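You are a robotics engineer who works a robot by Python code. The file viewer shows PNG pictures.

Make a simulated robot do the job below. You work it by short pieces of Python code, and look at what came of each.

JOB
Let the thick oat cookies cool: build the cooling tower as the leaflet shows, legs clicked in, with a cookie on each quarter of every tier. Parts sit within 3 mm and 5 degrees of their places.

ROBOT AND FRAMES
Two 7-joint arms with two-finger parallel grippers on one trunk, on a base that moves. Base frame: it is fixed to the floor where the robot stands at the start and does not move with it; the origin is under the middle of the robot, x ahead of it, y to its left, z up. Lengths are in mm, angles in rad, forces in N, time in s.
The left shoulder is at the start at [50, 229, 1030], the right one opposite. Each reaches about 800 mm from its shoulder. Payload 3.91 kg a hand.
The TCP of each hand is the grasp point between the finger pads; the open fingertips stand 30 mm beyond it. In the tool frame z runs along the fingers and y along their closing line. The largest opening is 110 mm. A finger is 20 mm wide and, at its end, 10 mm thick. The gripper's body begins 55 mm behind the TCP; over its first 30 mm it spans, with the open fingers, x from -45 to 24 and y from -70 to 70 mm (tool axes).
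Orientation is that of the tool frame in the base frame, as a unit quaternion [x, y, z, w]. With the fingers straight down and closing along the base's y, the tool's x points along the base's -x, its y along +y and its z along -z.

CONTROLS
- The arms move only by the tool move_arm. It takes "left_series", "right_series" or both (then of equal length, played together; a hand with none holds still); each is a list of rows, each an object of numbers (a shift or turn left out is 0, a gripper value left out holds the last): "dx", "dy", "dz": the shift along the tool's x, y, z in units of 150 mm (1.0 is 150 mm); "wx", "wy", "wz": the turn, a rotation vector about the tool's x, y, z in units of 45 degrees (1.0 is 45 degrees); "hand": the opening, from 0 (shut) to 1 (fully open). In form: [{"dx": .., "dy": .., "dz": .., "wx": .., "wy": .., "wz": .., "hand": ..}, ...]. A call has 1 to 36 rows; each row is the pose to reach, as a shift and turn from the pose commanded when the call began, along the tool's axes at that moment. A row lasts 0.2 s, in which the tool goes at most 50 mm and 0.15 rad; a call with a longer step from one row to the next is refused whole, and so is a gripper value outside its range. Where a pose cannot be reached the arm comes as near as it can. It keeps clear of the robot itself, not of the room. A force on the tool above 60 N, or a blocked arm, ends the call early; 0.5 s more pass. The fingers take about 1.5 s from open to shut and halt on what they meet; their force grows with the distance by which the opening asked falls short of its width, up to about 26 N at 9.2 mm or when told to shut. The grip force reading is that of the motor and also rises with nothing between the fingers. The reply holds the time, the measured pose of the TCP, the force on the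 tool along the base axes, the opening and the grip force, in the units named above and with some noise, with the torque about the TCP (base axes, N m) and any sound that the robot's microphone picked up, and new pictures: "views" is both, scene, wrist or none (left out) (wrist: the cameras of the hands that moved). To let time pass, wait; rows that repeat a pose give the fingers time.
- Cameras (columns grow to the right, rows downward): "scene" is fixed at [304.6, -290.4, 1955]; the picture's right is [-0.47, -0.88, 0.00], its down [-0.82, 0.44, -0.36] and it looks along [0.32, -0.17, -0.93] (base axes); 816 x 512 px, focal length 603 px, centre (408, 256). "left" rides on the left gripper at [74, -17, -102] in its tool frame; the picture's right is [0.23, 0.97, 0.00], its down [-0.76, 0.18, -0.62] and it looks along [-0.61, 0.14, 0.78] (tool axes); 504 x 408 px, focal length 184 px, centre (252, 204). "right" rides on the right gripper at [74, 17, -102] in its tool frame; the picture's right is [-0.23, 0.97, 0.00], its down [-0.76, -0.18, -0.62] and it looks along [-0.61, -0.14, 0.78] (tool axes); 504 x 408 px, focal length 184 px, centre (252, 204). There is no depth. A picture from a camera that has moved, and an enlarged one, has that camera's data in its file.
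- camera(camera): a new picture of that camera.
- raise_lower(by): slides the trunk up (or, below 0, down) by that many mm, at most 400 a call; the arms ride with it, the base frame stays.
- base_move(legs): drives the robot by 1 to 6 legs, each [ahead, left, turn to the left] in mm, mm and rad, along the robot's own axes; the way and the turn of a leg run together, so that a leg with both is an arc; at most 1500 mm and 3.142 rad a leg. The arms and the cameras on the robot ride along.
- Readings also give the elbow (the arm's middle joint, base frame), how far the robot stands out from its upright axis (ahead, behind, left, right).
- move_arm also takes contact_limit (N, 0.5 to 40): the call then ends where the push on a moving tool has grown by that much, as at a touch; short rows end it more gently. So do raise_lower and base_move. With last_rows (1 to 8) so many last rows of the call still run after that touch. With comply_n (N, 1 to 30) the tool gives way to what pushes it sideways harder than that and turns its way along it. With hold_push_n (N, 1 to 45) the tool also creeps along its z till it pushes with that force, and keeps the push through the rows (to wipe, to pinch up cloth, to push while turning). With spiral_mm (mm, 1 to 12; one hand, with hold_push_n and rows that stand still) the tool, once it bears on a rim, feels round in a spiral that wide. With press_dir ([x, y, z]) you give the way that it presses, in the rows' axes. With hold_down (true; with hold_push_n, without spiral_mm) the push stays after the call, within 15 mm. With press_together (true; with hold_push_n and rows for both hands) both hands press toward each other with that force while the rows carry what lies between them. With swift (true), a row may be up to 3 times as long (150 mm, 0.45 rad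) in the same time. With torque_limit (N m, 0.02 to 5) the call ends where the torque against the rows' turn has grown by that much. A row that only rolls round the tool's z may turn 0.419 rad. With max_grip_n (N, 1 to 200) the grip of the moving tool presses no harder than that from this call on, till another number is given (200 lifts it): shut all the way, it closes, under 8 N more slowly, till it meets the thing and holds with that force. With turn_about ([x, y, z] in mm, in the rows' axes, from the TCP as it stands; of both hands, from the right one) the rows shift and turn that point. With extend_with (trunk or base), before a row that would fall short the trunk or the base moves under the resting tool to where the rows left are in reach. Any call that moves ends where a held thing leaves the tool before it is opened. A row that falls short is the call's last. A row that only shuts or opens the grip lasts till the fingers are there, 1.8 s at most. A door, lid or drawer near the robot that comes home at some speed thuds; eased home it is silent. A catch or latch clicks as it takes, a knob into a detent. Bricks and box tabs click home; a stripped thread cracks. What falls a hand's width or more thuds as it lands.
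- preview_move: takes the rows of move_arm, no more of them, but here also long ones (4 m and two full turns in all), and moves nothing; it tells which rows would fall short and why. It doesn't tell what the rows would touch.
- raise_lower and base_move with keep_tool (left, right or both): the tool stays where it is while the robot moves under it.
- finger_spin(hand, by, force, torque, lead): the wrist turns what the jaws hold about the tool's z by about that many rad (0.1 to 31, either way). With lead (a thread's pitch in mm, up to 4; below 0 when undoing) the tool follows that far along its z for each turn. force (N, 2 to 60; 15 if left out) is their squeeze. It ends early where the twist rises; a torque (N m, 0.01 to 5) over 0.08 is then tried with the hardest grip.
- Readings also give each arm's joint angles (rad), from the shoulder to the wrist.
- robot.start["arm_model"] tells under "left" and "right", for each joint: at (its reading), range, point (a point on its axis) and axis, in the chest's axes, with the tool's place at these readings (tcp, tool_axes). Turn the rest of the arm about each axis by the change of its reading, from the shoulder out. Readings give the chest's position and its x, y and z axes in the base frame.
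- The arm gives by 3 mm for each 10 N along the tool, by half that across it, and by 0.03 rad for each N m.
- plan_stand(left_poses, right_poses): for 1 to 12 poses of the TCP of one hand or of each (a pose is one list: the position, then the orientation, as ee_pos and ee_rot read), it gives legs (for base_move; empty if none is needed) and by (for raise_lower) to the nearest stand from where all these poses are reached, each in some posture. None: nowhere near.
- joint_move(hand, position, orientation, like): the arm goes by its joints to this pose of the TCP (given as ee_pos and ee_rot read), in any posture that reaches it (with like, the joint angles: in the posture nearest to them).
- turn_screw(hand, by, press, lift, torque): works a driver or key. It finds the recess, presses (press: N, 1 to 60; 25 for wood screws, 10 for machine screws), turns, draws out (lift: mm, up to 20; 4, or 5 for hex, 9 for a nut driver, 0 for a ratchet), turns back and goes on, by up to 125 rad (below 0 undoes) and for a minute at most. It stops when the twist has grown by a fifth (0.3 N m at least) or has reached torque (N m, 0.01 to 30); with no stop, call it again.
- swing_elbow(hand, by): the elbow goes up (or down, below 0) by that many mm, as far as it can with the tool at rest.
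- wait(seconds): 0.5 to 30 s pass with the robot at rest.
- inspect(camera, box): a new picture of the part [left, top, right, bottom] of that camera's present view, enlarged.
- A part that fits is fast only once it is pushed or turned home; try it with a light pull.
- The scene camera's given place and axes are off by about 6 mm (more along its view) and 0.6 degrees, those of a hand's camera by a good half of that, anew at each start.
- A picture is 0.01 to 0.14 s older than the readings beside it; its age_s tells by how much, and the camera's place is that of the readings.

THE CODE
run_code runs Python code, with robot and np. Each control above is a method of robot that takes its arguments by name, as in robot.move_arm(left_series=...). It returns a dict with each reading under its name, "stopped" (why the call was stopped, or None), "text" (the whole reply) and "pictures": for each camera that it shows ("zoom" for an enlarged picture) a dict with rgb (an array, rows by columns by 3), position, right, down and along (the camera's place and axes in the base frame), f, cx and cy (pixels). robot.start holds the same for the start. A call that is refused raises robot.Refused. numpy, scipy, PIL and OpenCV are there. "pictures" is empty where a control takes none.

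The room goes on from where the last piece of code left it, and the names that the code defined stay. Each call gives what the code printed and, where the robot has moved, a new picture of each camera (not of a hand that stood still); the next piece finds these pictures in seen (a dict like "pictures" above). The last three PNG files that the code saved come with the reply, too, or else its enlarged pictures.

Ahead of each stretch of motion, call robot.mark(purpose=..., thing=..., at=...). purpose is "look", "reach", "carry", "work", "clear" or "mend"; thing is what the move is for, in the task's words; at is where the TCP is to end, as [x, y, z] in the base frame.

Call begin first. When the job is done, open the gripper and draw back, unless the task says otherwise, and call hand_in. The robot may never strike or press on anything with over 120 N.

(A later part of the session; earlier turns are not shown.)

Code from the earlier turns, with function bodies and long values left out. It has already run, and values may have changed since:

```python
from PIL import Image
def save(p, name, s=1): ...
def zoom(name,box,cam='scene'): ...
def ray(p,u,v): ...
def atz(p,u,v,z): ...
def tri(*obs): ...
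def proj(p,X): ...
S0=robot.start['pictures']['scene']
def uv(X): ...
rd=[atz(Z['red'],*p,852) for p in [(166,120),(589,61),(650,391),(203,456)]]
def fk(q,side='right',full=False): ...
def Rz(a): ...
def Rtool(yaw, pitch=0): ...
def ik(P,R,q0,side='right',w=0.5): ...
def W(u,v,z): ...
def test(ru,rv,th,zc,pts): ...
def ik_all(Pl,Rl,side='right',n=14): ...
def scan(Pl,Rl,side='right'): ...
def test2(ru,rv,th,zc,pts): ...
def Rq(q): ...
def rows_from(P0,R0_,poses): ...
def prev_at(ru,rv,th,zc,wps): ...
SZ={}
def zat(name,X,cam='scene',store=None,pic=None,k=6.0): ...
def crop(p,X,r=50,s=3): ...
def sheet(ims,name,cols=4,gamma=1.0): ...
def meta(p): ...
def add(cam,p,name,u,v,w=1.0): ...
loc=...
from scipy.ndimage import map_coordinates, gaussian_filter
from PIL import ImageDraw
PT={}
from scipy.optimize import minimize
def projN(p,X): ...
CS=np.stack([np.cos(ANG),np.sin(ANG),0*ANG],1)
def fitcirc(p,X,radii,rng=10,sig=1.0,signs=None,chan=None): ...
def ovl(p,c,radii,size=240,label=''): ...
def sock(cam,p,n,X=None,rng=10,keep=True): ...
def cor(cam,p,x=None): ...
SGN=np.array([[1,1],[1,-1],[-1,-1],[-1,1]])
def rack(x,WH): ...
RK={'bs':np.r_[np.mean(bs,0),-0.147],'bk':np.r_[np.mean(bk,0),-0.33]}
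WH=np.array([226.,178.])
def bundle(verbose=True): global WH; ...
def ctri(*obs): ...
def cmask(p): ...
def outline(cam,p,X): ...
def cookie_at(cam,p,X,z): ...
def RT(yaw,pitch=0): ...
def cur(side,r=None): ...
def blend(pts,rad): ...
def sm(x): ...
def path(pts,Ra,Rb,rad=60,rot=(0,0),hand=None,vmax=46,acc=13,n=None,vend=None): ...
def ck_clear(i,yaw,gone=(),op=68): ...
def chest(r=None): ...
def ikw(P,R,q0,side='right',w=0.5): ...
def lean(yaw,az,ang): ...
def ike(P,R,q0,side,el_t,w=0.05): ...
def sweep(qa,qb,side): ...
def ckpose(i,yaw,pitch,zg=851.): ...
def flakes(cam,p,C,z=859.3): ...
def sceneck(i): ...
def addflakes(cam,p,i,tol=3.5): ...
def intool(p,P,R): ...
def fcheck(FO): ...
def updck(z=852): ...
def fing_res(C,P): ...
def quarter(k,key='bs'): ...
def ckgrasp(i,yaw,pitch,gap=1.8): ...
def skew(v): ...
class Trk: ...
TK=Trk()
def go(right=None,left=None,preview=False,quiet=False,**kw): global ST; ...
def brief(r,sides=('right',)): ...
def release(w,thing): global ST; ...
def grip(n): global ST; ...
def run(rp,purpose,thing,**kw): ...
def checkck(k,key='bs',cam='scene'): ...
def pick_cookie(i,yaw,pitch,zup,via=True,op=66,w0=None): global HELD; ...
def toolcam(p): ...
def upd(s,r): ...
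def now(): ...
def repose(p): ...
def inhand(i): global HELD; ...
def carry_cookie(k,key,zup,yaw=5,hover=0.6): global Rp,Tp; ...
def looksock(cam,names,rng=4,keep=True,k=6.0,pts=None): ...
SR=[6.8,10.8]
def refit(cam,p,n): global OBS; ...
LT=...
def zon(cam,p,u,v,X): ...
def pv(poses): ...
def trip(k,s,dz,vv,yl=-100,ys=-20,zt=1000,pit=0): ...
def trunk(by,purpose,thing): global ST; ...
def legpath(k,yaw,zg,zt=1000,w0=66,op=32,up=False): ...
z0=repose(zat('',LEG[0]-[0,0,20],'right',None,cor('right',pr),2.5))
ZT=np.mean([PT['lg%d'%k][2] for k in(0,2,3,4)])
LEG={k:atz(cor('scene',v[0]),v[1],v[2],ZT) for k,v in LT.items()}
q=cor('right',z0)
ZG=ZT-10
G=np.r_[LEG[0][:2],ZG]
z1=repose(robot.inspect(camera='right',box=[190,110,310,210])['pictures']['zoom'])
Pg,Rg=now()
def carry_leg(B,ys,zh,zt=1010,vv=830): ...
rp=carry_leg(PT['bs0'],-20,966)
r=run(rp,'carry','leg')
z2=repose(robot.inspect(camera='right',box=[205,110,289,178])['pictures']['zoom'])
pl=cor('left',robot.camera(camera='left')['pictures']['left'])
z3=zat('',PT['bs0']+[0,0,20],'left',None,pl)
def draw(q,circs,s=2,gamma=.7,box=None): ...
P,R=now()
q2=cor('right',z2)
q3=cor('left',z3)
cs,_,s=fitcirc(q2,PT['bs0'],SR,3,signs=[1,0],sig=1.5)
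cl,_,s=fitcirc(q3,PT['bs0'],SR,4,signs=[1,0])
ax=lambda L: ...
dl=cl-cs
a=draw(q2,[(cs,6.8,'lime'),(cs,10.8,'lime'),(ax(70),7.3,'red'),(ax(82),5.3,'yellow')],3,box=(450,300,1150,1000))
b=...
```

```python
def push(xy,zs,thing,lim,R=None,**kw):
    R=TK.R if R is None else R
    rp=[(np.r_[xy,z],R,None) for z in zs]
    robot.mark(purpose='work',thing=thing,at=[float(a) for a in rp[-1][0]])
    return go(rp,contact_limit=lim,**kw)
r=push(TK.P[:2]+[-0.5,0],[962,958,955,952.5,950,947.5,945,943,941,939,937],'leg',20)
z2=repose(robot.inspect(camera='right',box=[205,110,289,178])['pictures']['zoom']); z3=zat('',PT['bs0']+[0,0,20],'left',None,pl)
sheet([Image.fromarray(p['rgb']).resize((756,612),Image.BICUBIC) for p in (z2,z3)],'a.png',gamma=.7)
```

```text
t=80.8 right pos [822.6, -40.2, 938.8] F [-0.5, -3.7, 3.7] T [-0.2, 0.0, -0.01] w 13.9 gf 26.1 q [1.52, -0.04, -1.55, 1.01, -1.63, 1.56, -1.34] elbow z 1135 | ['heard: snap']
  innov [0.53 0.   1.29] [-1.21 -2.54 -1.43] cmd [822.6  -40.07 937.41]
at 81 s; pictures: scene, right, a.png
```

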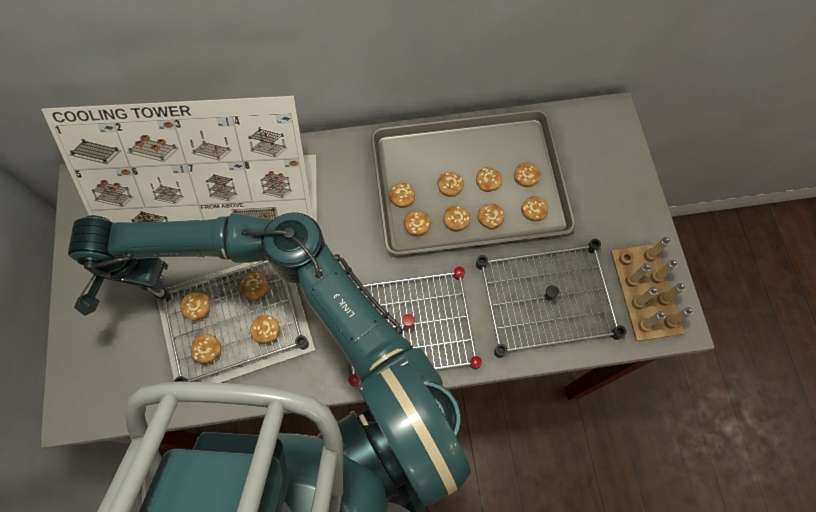

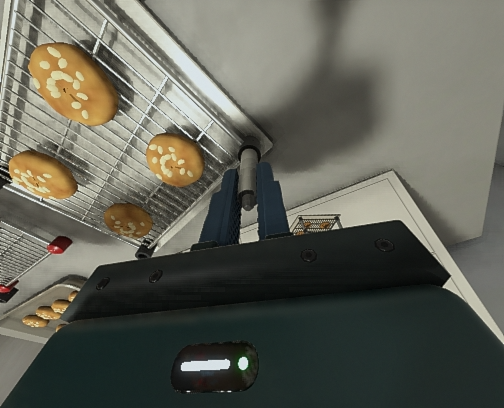

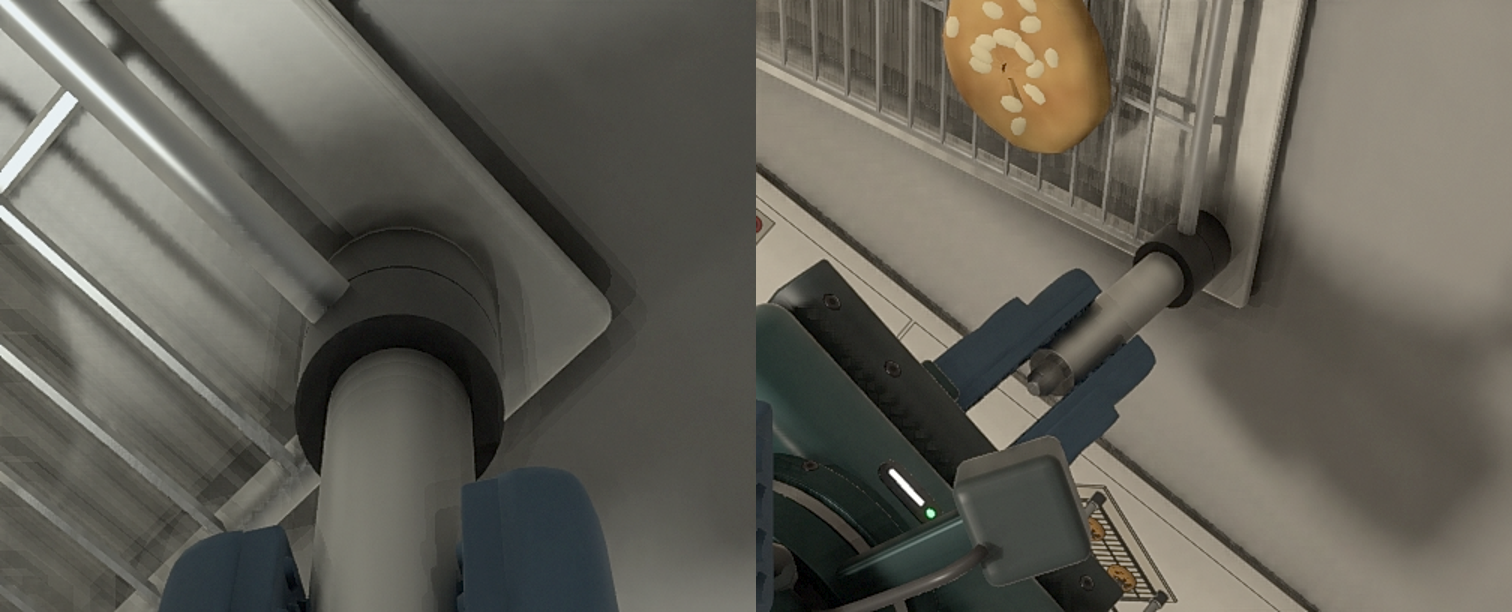

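```python
def pick_leg(k,zt=1005,yaw=-105,w0=30,zup=None):
    X=LEG[k]; G=np.r_[X[:2],ZT-10]; zup=zup or zt
    pts=[TK.P,np.r_[TK.P[:2],zup],W(-130,830,zup),W(-450,800,(zup+zt)/2),np.r_[X[:2],zt],G]
    rp=path(pts,TK.R,RT(yaw),rad=[(22,60),160,150,(70,32)],rot=(55,60),hand=(w0,30,100,200),vend=(12,10))
    r=run(rp,'reach','leg'); print('aim',G)
    if r['stopped'] or np.linalg.norm(r['right_wrist_force'])>4: raise RuntimeError('touch')
    r=grip(200)
    if not 12.5<r['right_width']<15: raise RuntimeError('grip')
    Pg,Rg=now(); print('leg tip in tool',Rg.T@(X-Pg))
def ringfit(q,X,r,rng,arc,sign,sig=1.5):
    # fit only the arc of a level circle that faces the camera
    g=gaussian_filter(np.log(np.asarray(q['rgb'],float).mean(2)+8),sig); X=np.array(X,float)
    a0=np.arctan2(*(q['position']-X)[1::-1]); A=a0+np.linspace(-arc,arc,70); C=np.stack([np.cos(A),np.sin(A),0*A],1)
    def score(d):
        c=X+[d[0],d[1],0]; a=projN(q,c+r*C); n=projN(q,c+(r+.2)*C)-a; n/=np.linalg.norm(n,axis=1)[:,None]
        v=map_coordinates(g,(a+n-.5)[:,::-1].T,order=1,mode='nearest')-map_coordinates(g,(a-n-.5)[:,::-1].T,order=1,mode='nearest')
        return np.mean(np.sqrt((np.abs(v) if sign==0 else np.maximum(v*sign,0))+1e-4))
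    G=np.arange(-rng,rng+.01,.2); b=max((score((a,b)),a,b) for a in G for b in G)
    s=minimize(lambda d:-score(d),b[1:],method='Nelder-Mead',options=dict(xatol=.02,initial_simplex=np.array(b[1:])+np.array([[0,0],[.1,0],[0,.1]])))
    return X+[s.x[0],s.x[1],0],-s.fun
LB=66.
def aimcheck(B):
    global z2,z3
    z2=repose(robot.inspect(camera='right',box=[205,110,289,178])['pictures']['zoom']); q2=cor('right',z2); P,R=now()
    cs,s1=ringfit(q2,B,10.75,2,2.0,0); cb,s2=ringfit(q2,P+R@[0,0,LB],7.3,2,1.4,-1)
    z3=zat('',B+[0,0,20],'left',None,cor('left',robot.camera(camera='left')['pictures']['left']))
    a=draw(q2,[(cs,10.75,'lime'),(cb,7.3,'red')],2,box=(200,150,800,750)); b=draw(cor('left',z3),[],2,box=(200,100,800,700)); sheet([a,b],'a.png')
    print('socket-model',(cs-B)[:2],'leg-axis',(cb-P-R@[0,0,LB])[:2],'in tool',R.T@(cb-P),'socket-leg',(cs-cb)[:2],round(s1,2),round(s2,2)); return (cs-cb)[:2]
release(30,'leg')
pick_leg(2)
r=run(carry_leg(PT['bs3'],-10,961),'carry','leg')
dxy=aimcheck(PT['bs3'])
```

```text
t=88.0 right pos [431.1, -846.4, 927.2] F [0.6, 0.4, 0.5] T [0.02, 0.01, 0.01] w 29.9 gf 0.0 q [1.64, 2.14, -1.68, 1.34, -1.6, 1.51, -1.72] elbow z 1134 | []
  innov [ 0.6   0.25 -0.59] [-2.18 -1.08  2.82] cmd [ 430.57 -846.43  927.6 ]
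aim [ 430.31 -846.42  927.77]
t=88.7 right pos [431.1, -846.4, 927.1] F [-0.3, 0.5, -0.2] T [0.02, 0.01, 0.02] w 13.8 gf 25.2 q [1.64, 2.14, -1.68, 1.34, -1.6, 1.51, -1.72] elbow z 1134 | ['right_mean force: [0.15, -0.03, 0.01]']
leg tip in tool [ -0.35  -0.27 -10.38]
t=94.7 right pos [646.7, -15.0, 960.6] F [-0.1, -0.7, -0.6] T [-0.04, -0.03, -0.01] w 13.8 gf 26.1 q [1.55, 0.0, -1.53, 1.68, -1.59, 1.61, -0.9] elbow z 1139 | []
  innov [-1.19 -0.36 -0.2 ] [ 0.27 -0.29  1.28] cmd [648.17 -13.89 960.95]
socket-model [-0.01  0.76] leg-axis [-0.24 -0.01] in tool [ 0.2  -0.13 66.  ] socket-leg [0.99 0.97] 0.56 0.65
at 95 s; pictures: scene, right, a.png
```

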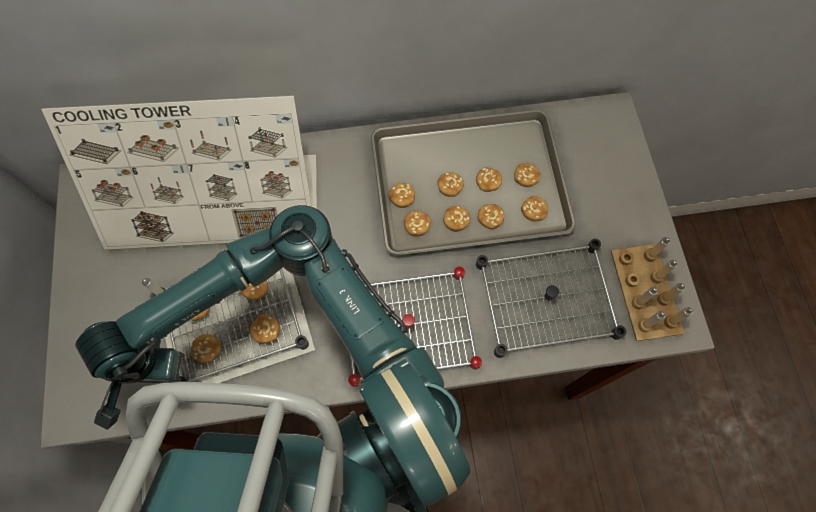

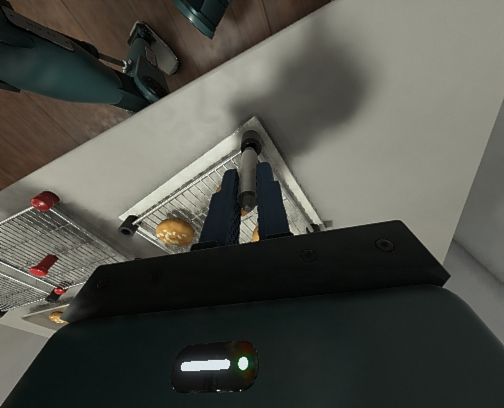

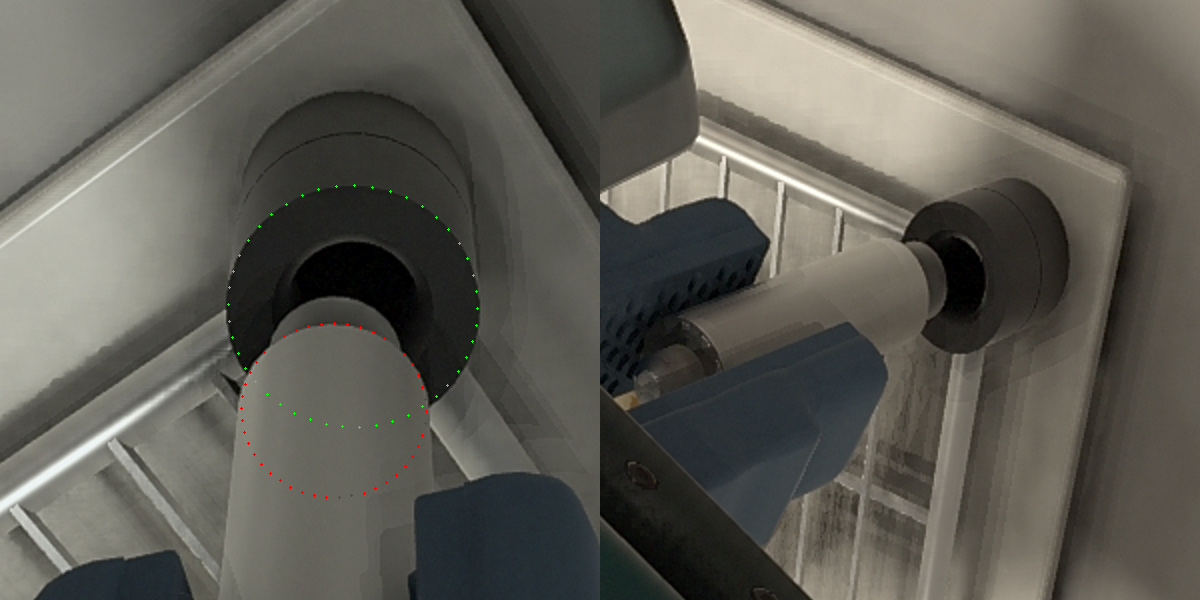

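```python
def insert(B,dxy):
    z=B[2]+LB
    r=push(TK.P[:2]+dxy,[z+d for d in(17,14,11,8,5.5,3,1,-1,-3)],'leg',22)
    ok='snap' in r['text']; print('snap' if ok else 'NO SNAP', 'z over seat %.1f'%(r['right_ee_pos'][2]-z))
    if not ok: raise RuntimeError('no snap')
insert(PT['bs3'],dxy)
release(30,'leg')
pick_leg(4)
r=run(carry_leg(PT['bs1'],-20,961),'carry','leg')
dxy=aimcheck(PT['bs1'])
```

```text
t=96.8 right pos [648.8, -13.7, 939.2] F [-3.8, -7.1, 5.9] T [-0.09, -0.03, 0.0] w 13.8 gf 26.4 q [1.52, -0.0, -1.57, 1.66, -1.63, 1.58, -0.91] elbow z 1129 | ['heard: snap']
  innov [0.88 0.57 0.4 ] [-2.26 -0.05  1.06] cmd [649.19 -12.91 937.11]
snap z over seat -0.9
t=104.6 right pos [387.0, -832.2, 926.7] F [0.0, -0.4, -0.4] T [-0.03, -0.03, 0.01] w 30.0 gf 0.1 q [1.61, 2.28, -1.65, 1.45, -1.59, 1.51, -1.75] elbow z 1129 | []
  innov [-0.61 -0.65 -0.88] [-4.75 -3.3   4.9 ] cmd [ 388.25 -831.74  927.54]
aim [ 388.29 -831.56  927.77]
t=105.3 right pos [387.0, -832.2, 926.6] F [0.3, 0.0, -0.3] T [-0.03, -0.01, 0.0] w 14.1 gf 26.0 q [1.61, 2.28, -1.65, 1.44, -1.59, 1.51, -1.75] elbow z 1129 | ['right_mean force: [0.31, -0.28, 0.2]']
leg tip in tool [  0.52   0.06 -10.56]
t=110.4 right pos [790.1, -261.8, 962.0] F [0.6, 0.3, -0.4] T [0.0, -0.01, 0.03] w 14.1 gf 26.0 q [1.46, 0.67, -1.4, 1.69, -1.65, 1.68, -1.39] elbow z 1117 | []
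  innov [ 0.44 -0.65  1.34] [ 2.49  1.51 -2.57] cmd [ 789.67 -261.89  961.36]
socket-model [-0.4   0.16] leg-axis [-0.36  0.33] in tool [ 0.48  0.03 66.  ] socket-leg [-0.29  0.16] 0.53 0.61
at 110 s; pictures: scene, right, a.png
```

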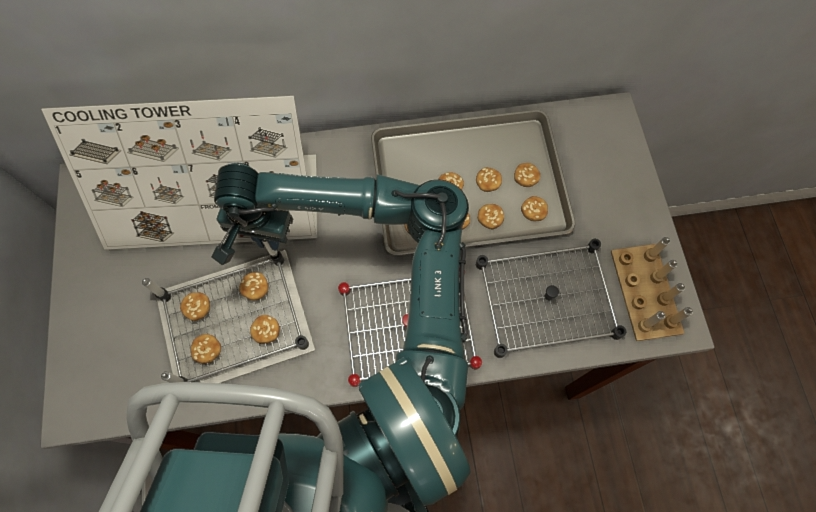

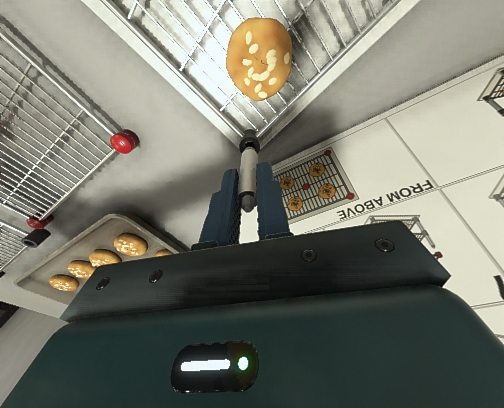

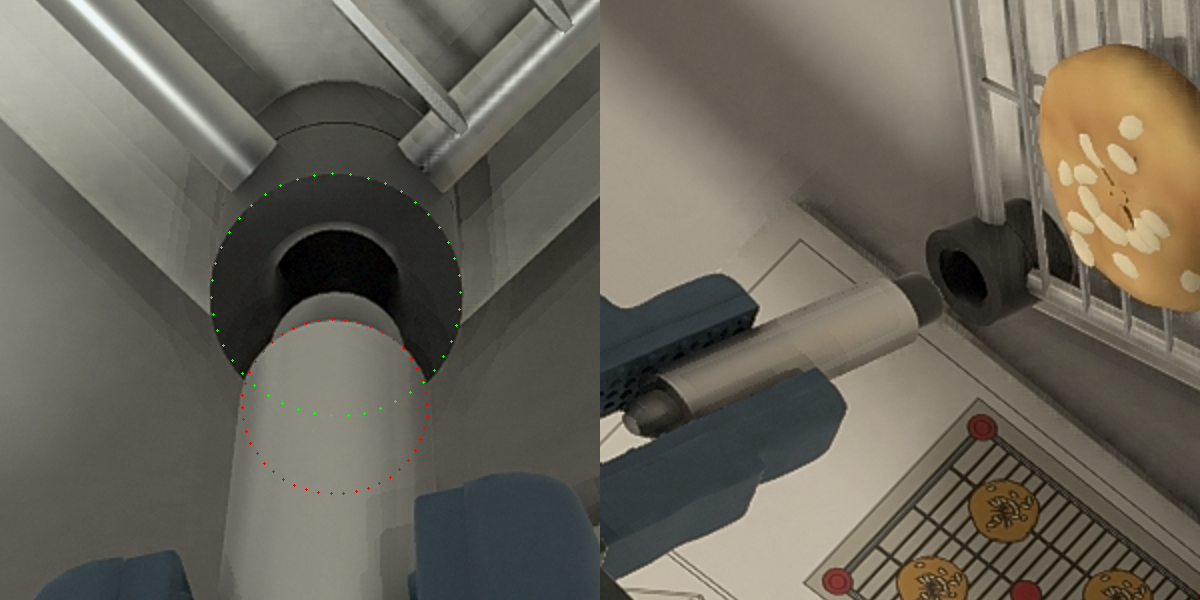

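```python
insert(PT['bs1'],dxy*0.6)
release(30,'leg')
pick_leg(6)
r=run(carry_leg(PT['bs2'],-20,961,vv=800),'carry','leg')
dxy=aimcheck(PT['bs2'])
```

```text
t=112.5 right pos [789.4, -261.5, 938.0] F [-0.6, -0.5, 0.8] T [-0.1, -0.01, 0.01] w 14.1 gf 25.7 q [1.42, 0.67, -1.42, 1.69, -1.68, 1.64, -1.39] elbow z 1110 | ['heard: snap']
  innov [-0.18  0.14  1.27] [ 1.32 -0.33 -0.42] cmd [ 789.46 -261.76  937.41]
snap z over seat -2.1
t=118.3 right pos [346.1, -816.5, 927.5] F [-0.4, 0.7, 0.4] T [0.01, 0.0, -0.02] w 30.0 gf 0.0 q [1.57, 2.41, -1.65, 1.53, -1.57, 1.48, -1.8] elbow z 1139 | []
  innov [-0.09  1.05 -0.89] [-4.74  0.12  4.54] cmd [ 345.76 -816.39  927.6 ]
aim [ 345.74 -816.55  927.77]
t=119.1 right pos [346.2, -816.5, 927.4] F [0.3, -0.2, -0.4] T [-0.01, 0.0, 0.01] w 13.9 gf 26.1 q [1.57, 2.41, -1.65, 1.53, -1.57, 1.48, -1.79] elbow z 1139 | ['right_mean force: [0.12, 0.0, 0.03]']
leg tip in tool [ -0.5    0.39 -10.52]
t=124.5 right pos [616.2, -236.1, 960.5] F [-0.7, 0.4, -0.4] T [-0.01, 0.0, -0.03] w 13.9 gf 25.8 q [1.43, 0.75, -1.39, 2.34, -1.58, 1.7, -0.82] elbow z 1112 | []
  innov [ 0.78 -0.21  0.28] [ 4.55 -0.69 -1.08] cmd [ 615.43 -235.6   961.12]
socket-model [-0.03  0.65] leg-axis [ 0.74 -0.55] in tool [-0.92  0.05 66.  ] socket-leg [-1.27  1.17] 0.56 0.56
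at 125 s; pictures: scene, right, a.png
```

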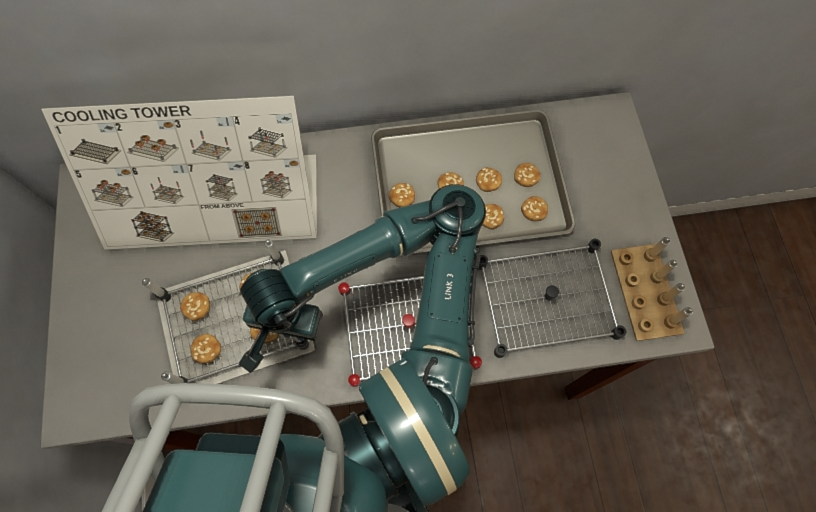

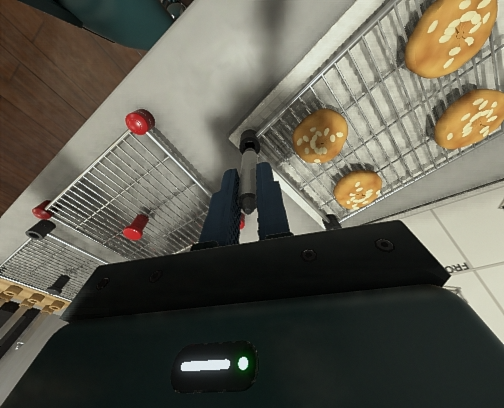

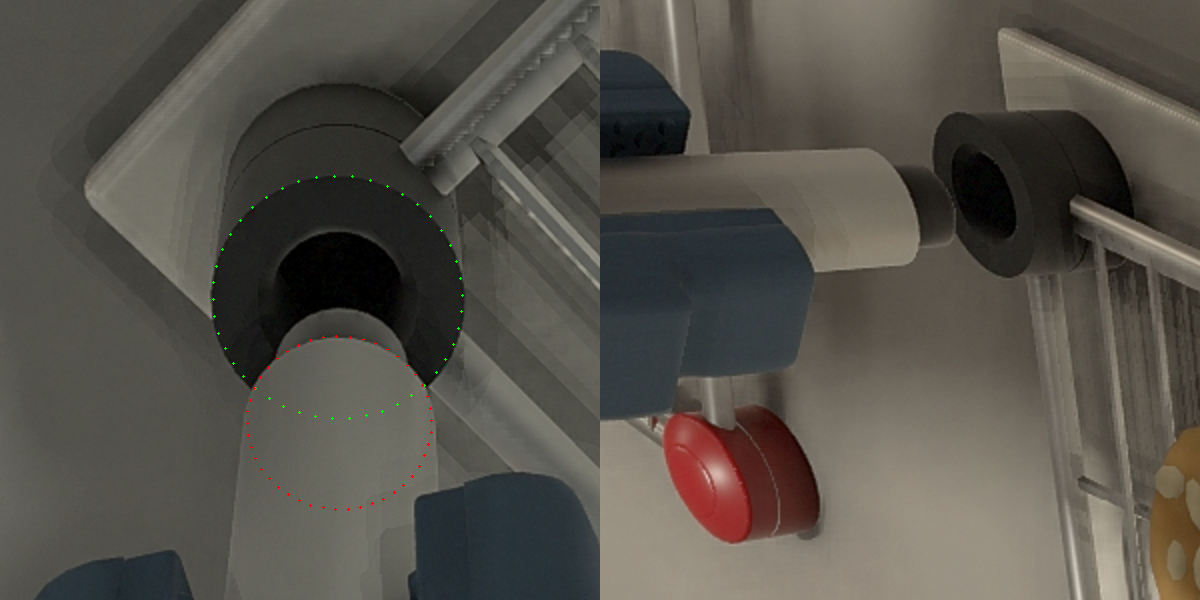

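```python
insert(PT['bs2'],dxy*0.8)
pr=cor('right',repose(robot.camera(camera='right')['pictures']['right']))
KB=RK['bk'][:3]+[0,0,22]
rdc=np.mean([atz(cor('scene',SZ['rd%d'%i]),crop(SZ['rd%d'%i],rd[i])[1]+loc['rd'][i][0]/3,crop(SZ['rd%d'%i],rd[i])[2]+loc['rd'][i][1]/3,862) for i in range(4)],0); print(rdc)
KR=rdc+[0,0,26]
ka=repose(zat('',KB-[0,0,15],'right',None,pr)); kb=repose(zat('',KR-[0,0,15],'right',None,pr))
ims=[draw(cor('right',ka),[(KB,11,'lime')],2,box=(200,110,800,710)),draw(cor('right',kb),[(KR,11,'lime')],2,box=(200,110,800,710)),
draw(cor('scene',SZ['bkk']),[(KB,11,'lime')],4,box=(1332,724,1932,1324)),draw(cor('scene',SZ['rdk']),[(KR,11,'lime')],4,box=(1332,724,1932,1324))]
sheet(ims,'a.png',cols=2)
```

```text
t=126.6 right pos [615.0, -235.7, 938.1] F [-1.3, 0.9, 4.2] T [-0.17, 0.03, 0.02] w 13.9 gf 25.7 q [1.38, 0.75, -1.43, 2.34, -1.66, 1.67, -0.83] elbow z 1098 | ['heard: snap']
  innov [ 0.75 -0.95  0.14] [-0.21 -2.26 -0.59] cmd [ 614.58 -234.84  937.12]
snap z over seat -2.0
[ 555.34 -425.59  862.  ]
at 127 s; pictures: scene, right, a.png
```

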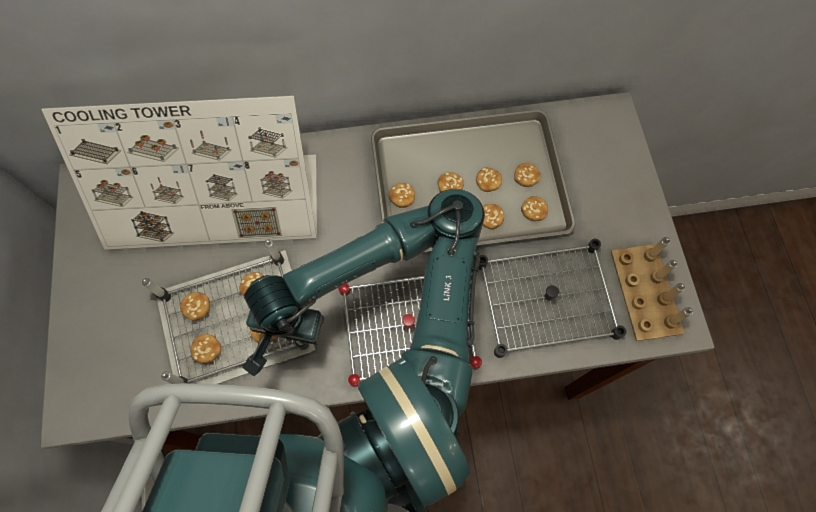

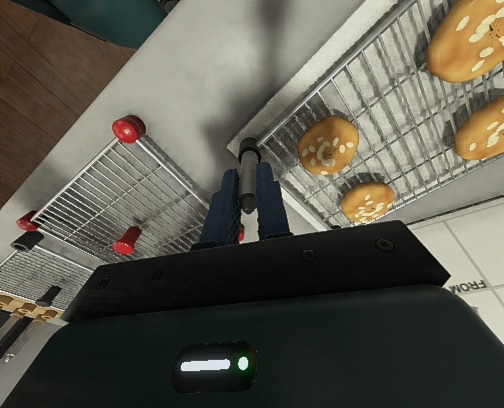

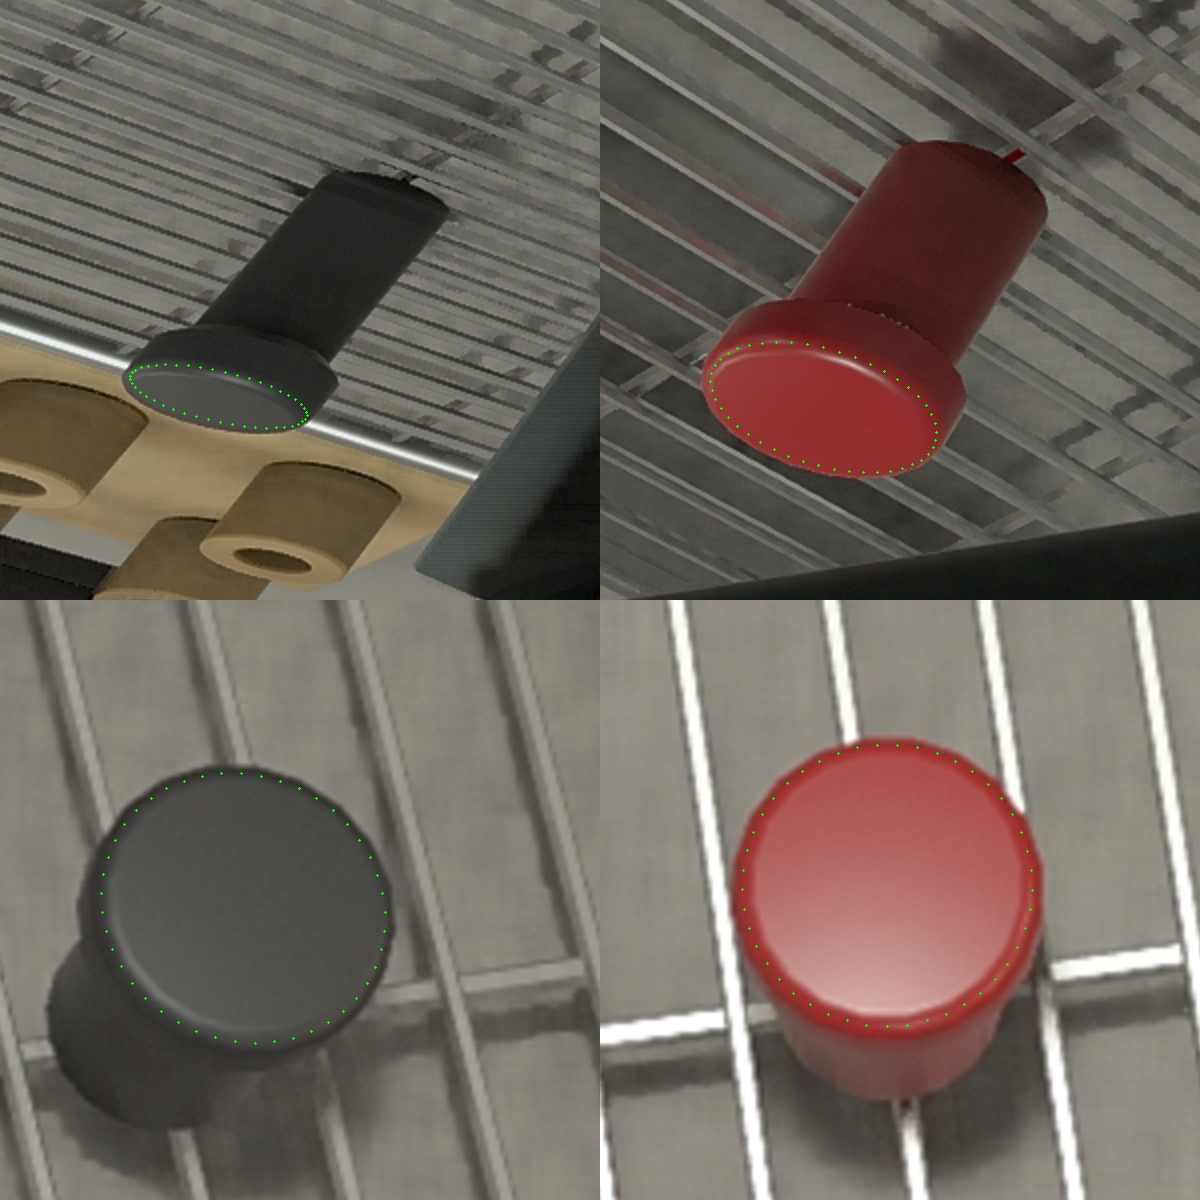

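```python
release(30,'leg')
G=np.r_[RK['bk'][:2],891.]; YB=-35
rp=path([TK.P,np.r_[TK.P[:2],1000],W(-230,800,990),np.r_[G[:2],960],G],TK.R,RT(YB),rad=[(20,60),160,(70,35)],rot=(55,50),hand=(30,40,80,100),vend=(12,9))
r=run(rp,'reach','black tier'); print(G)
ims=[]; o=looksock('right',['bk0','bk2'],keep=False)
for i in range(4):
    p=zat('',PT['bs%d'%i]+[0,0,60],'scene',None,cor('scene',S0)); B=PT['bs%d'%i]
    ims.append(draw(cor('scene',p),[(B+[0,0,65],7.3,'red'),(B+[0,0,75],2,'lime')],4,box=(1432,824,1832,1224)))
sheet(ims,'a.png',cols=3)
```

```text
t=132.2 right pos [476.2, -686.8, 890.3] F [0.1, -0.2, 0.0] T [0.0, -0.01, -0.02] w 39.7 gf 0.0 q [1.4, 2.25, -1.71, 2.01, -1.59, 1.28, -2.38] elbow z 1167 | []
  innov [-1.37  0.32 -0.52] [-0.41  2.49  0.42] cmd [ 477.95 -686.99  890.9 ]
[ 478.27 -687.08  891.  ]
right bk0 diff [-0.1   0.21  0.  ] score 0.80
right bk2 diff [0.35 0.69 0.  ] score 1.12
at 132 s; pictures: scene, right, a.png
```

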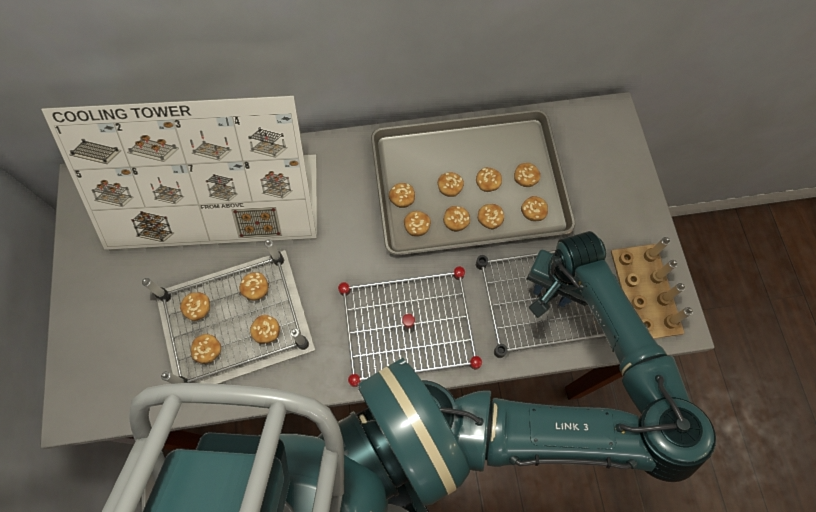

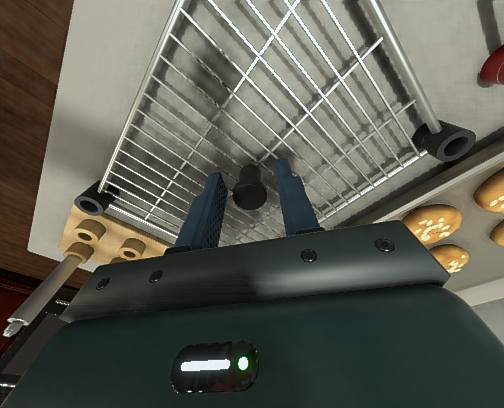

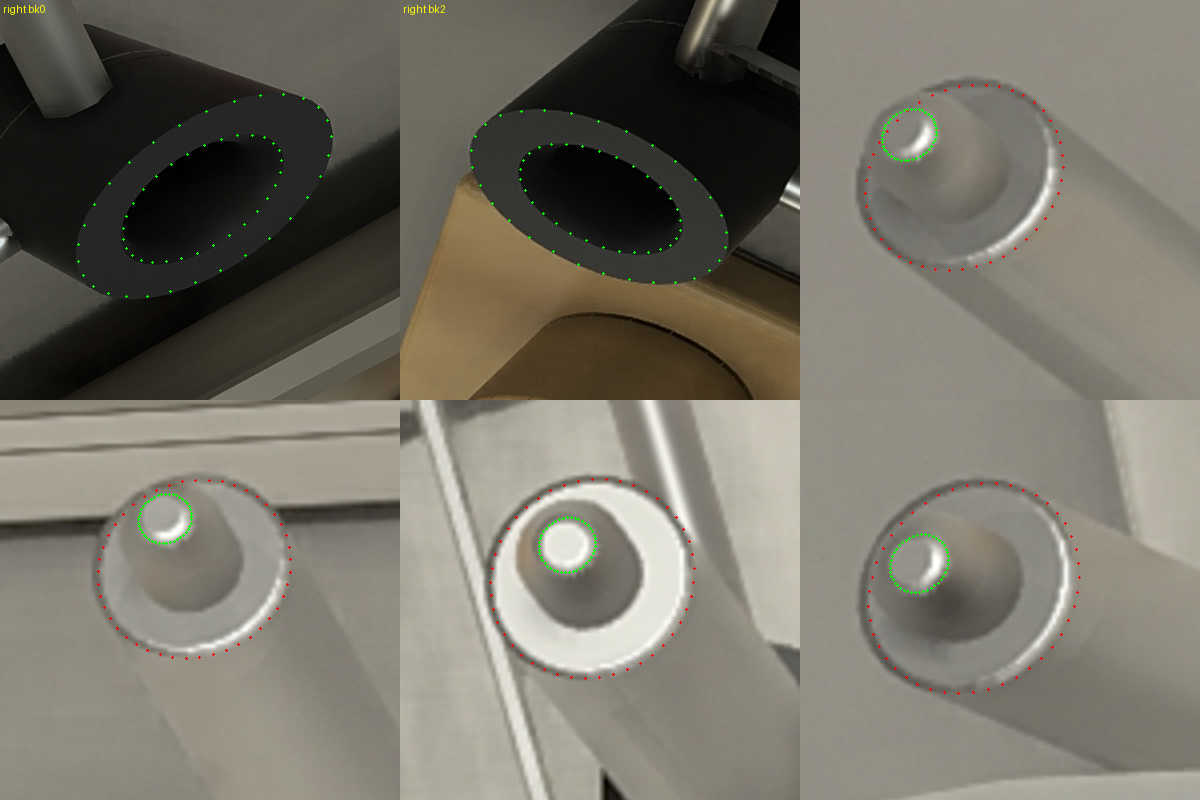

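```python
r=grip(200)
ims=[]; o=looksock('right',['bk0','bk2'],keep=False)
P,R=now(); c0,c2=o['bk0'][0],o['bk2'][0]
DG=np.arctan2(WH[0],WH[1])
cen=(c0+c2)/2; yawr=np.arctan2(*(c0-c2)[1::-1])-DG
print(cen,yawr,RK['bk'],np.linalg.norm(c0-c2),np.hypot(*WH))
INH=(R.T@(cen-P),R.T@Rz(yawr)); print(INH[0],[R.T@(c-P) for c in(c0,c2)])
Rt=Rz(RK['bs'][3]-yawr)@R; Rt=Rtool(np.arctan2(-Rt[1,0],-Rt[0,0]))
ZS=RK['bs'][2]+65.3   # leg shoulders
Tt=np.r_[RK['bs'][:2],ZS+24]-Rt@INH[0]; print(Tt)
rp=path([TK.P,np.r_[TK.P[:2],1010],W(-200,775,1030),np.r_[Tt[:2],1030],Tt+[0,0,18]],TK.R,Rt,rad=[(80,90),140,(70,20)],rot=(60,30),vmax=38,acc=9,vend=(10,7))
print(len(rp),pv(rp))
```

```text
t=133.2 right pos [477.1, -688.2, 889.8] F [1.0, 0.1, -0.2] T [0.0, 0.01, 0.01] w 22.9 gf 25.8 q [1.4, 2.25, -1.71, 2.0, -1.59, 1.28, -2.38] elbow z 1167 | ['right_mean force: [0.27, 0.14, -0.29]']
right bk0 diff [-0.11 -0.06  0.  ] score 0.73
right bk2 diff [-0.64 -0.25  0.  ] score 1.09
[ 477.9  -687.23  866.17] -0.3331755024323708 [ 478.27 -687.08  866.17   -0.33] 285.71918991800874 285.1630571593325
[ 0.13  0.26 24.43] [array([ -6.11, 142.99,  24.26]), array([   6.37, -142.46,   24.59])]
[ 718.94 -138.05  987.82]
25 ok
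at 133 s; pictures: scene, right, 362_zoom.png, 363_zoom.png
```

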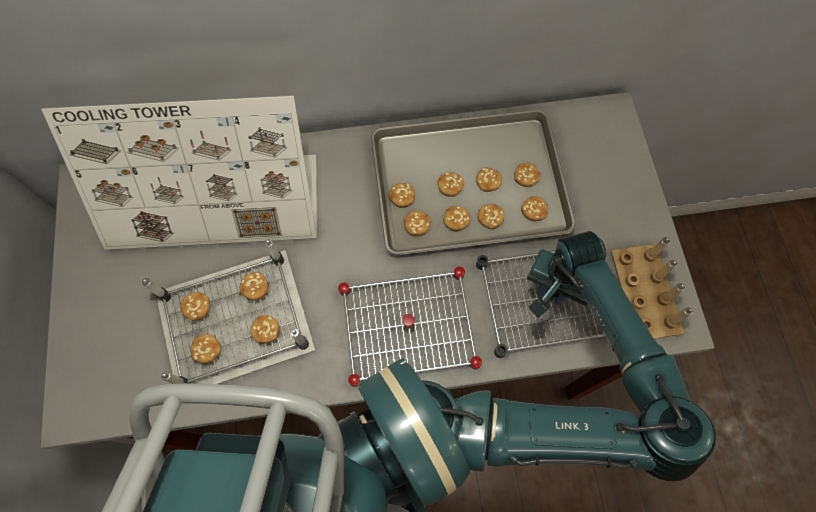

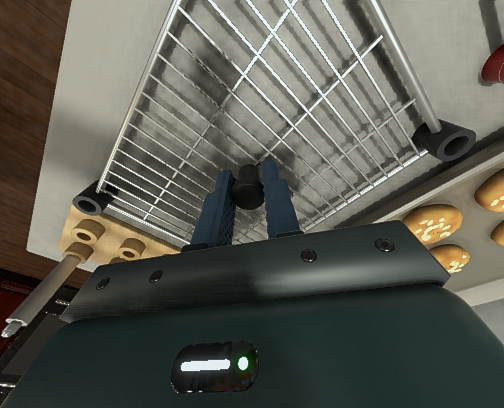

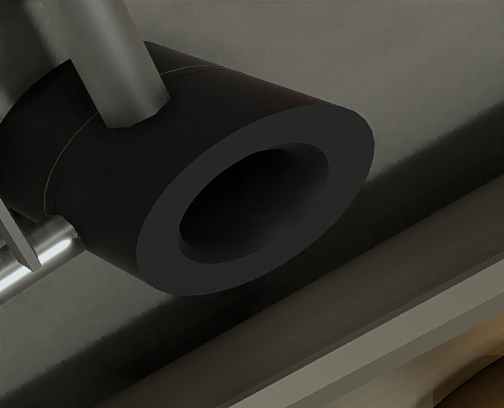

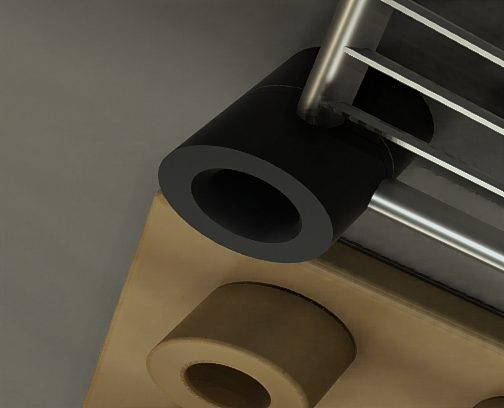

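```python
r=run(rp,'carry','black tier')
def rackview(INH,key,zs,names=(0,2),leftn=(0,1,2,3),h=24):
    global RV
    P,R=now(); cen=P+R@INH[0]; Rr=R@INH[1]; ims=[]; RV={}
    pts={i:cen+Rr@np.array([SGN[i][0]*WH[1]/2,SGN[i][1]*WH[0]/2,0]) for i in range(4)}
    for cam,L in(('right',names),('left',leftn)):
        fix=repose if cam=='right' else (lambda p:p); p0=cor(cam,fix(robot.camera(camera=cam)['pictures'][cam]))
        for i in L:
            B=np.r_[PT['bs%d'%i][:2],zs]; q=cor(cam,fix(zat('',pts[i]-[0,0,25],cam,None,p0,4.5 if cam=='right' else 6))); RV[cam,i]=q
            ims.append(draw(q,[(pts[i],10.75,'lime'),(pts[i]-[0,0,h],10.75,'cyan'),(B,7.3,'red'),(B+[0,0,10.3],2,'yellow')],1))
    sheet(ims,'a.png',cols=3); return pts
pts=rackview(INH,'bs',ZS)
for i in(0,2): c,px,s=fitcirc(RV['right',i],pts[i],SR,3,signs=[1,0],sig=1.5); print(i,c-pts[i],(c-PT['bs%d'%i])[:2],s)
```

```text
t=138.6 right pos [719.3, -137.3, 1004.9] F [0.0, 0.4, -2.7] T [-0.02, 0.0, 0.03] w 22.9 gf 26.3 q [1.57, 0.37, -1.41, 1.77, -1.54, 1.73, -0.92] elbow z 1149 | []
  innov [ 1.    0.26 -0.34] [ 1.03 -0.2   0.25] cmd [ 719.15 -138.02 1005.76]
0 [0.28 0.13 0.  ] [0.88 0.32] 0.886220715467864
2 [-0.18 -0.26  0.  ] [ 0.44 -0.08] 1.0669110184399773
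at 139 s; pictures: scene, right, a.png
```

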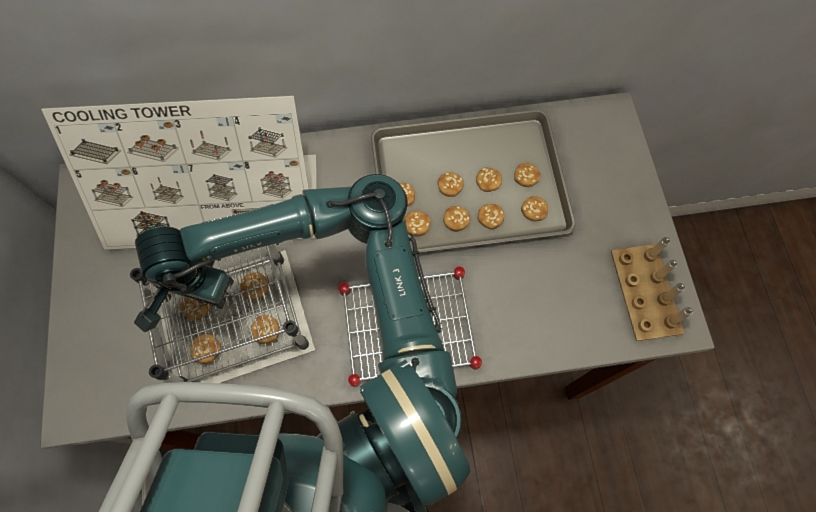

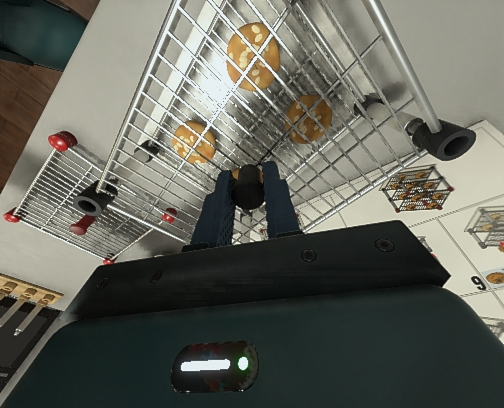

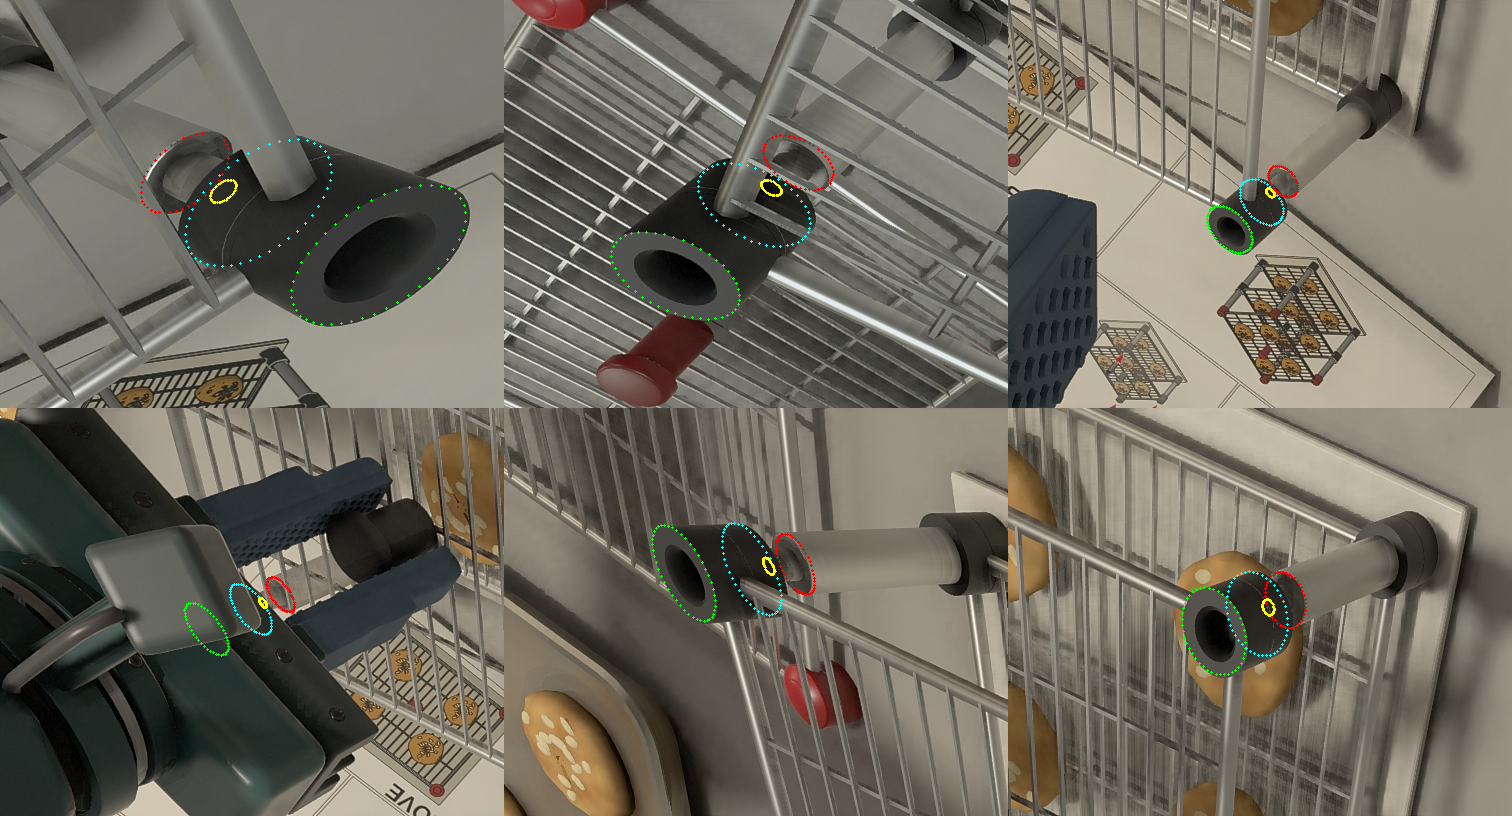

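```python
r=push(TK.P[:2]+[-0.4,0],[1003,1000.5,998,996,994,992,990,988,986],'black tier',20)
pts=rackview(INH,'bs',ZS,h=26)
```

```text
t=140.7 right pos [719.1, -138.4, 989.7] F [-0.2, -1.5, 9.0] T [-0.11, 0.13, -0.04] w 22.9 gf 26.1 q [1.54, 0.38, -1.43, 1.78, -1.57, 1.71, -0.92] elbow z 1140 | []
  innov [ 1.06 -0.11  1.7 ] [-0.6   1.05  0.61] cmd [ 718.78 -138.03  986.05]
at 141 s; pictures: scene, right, a.png
```

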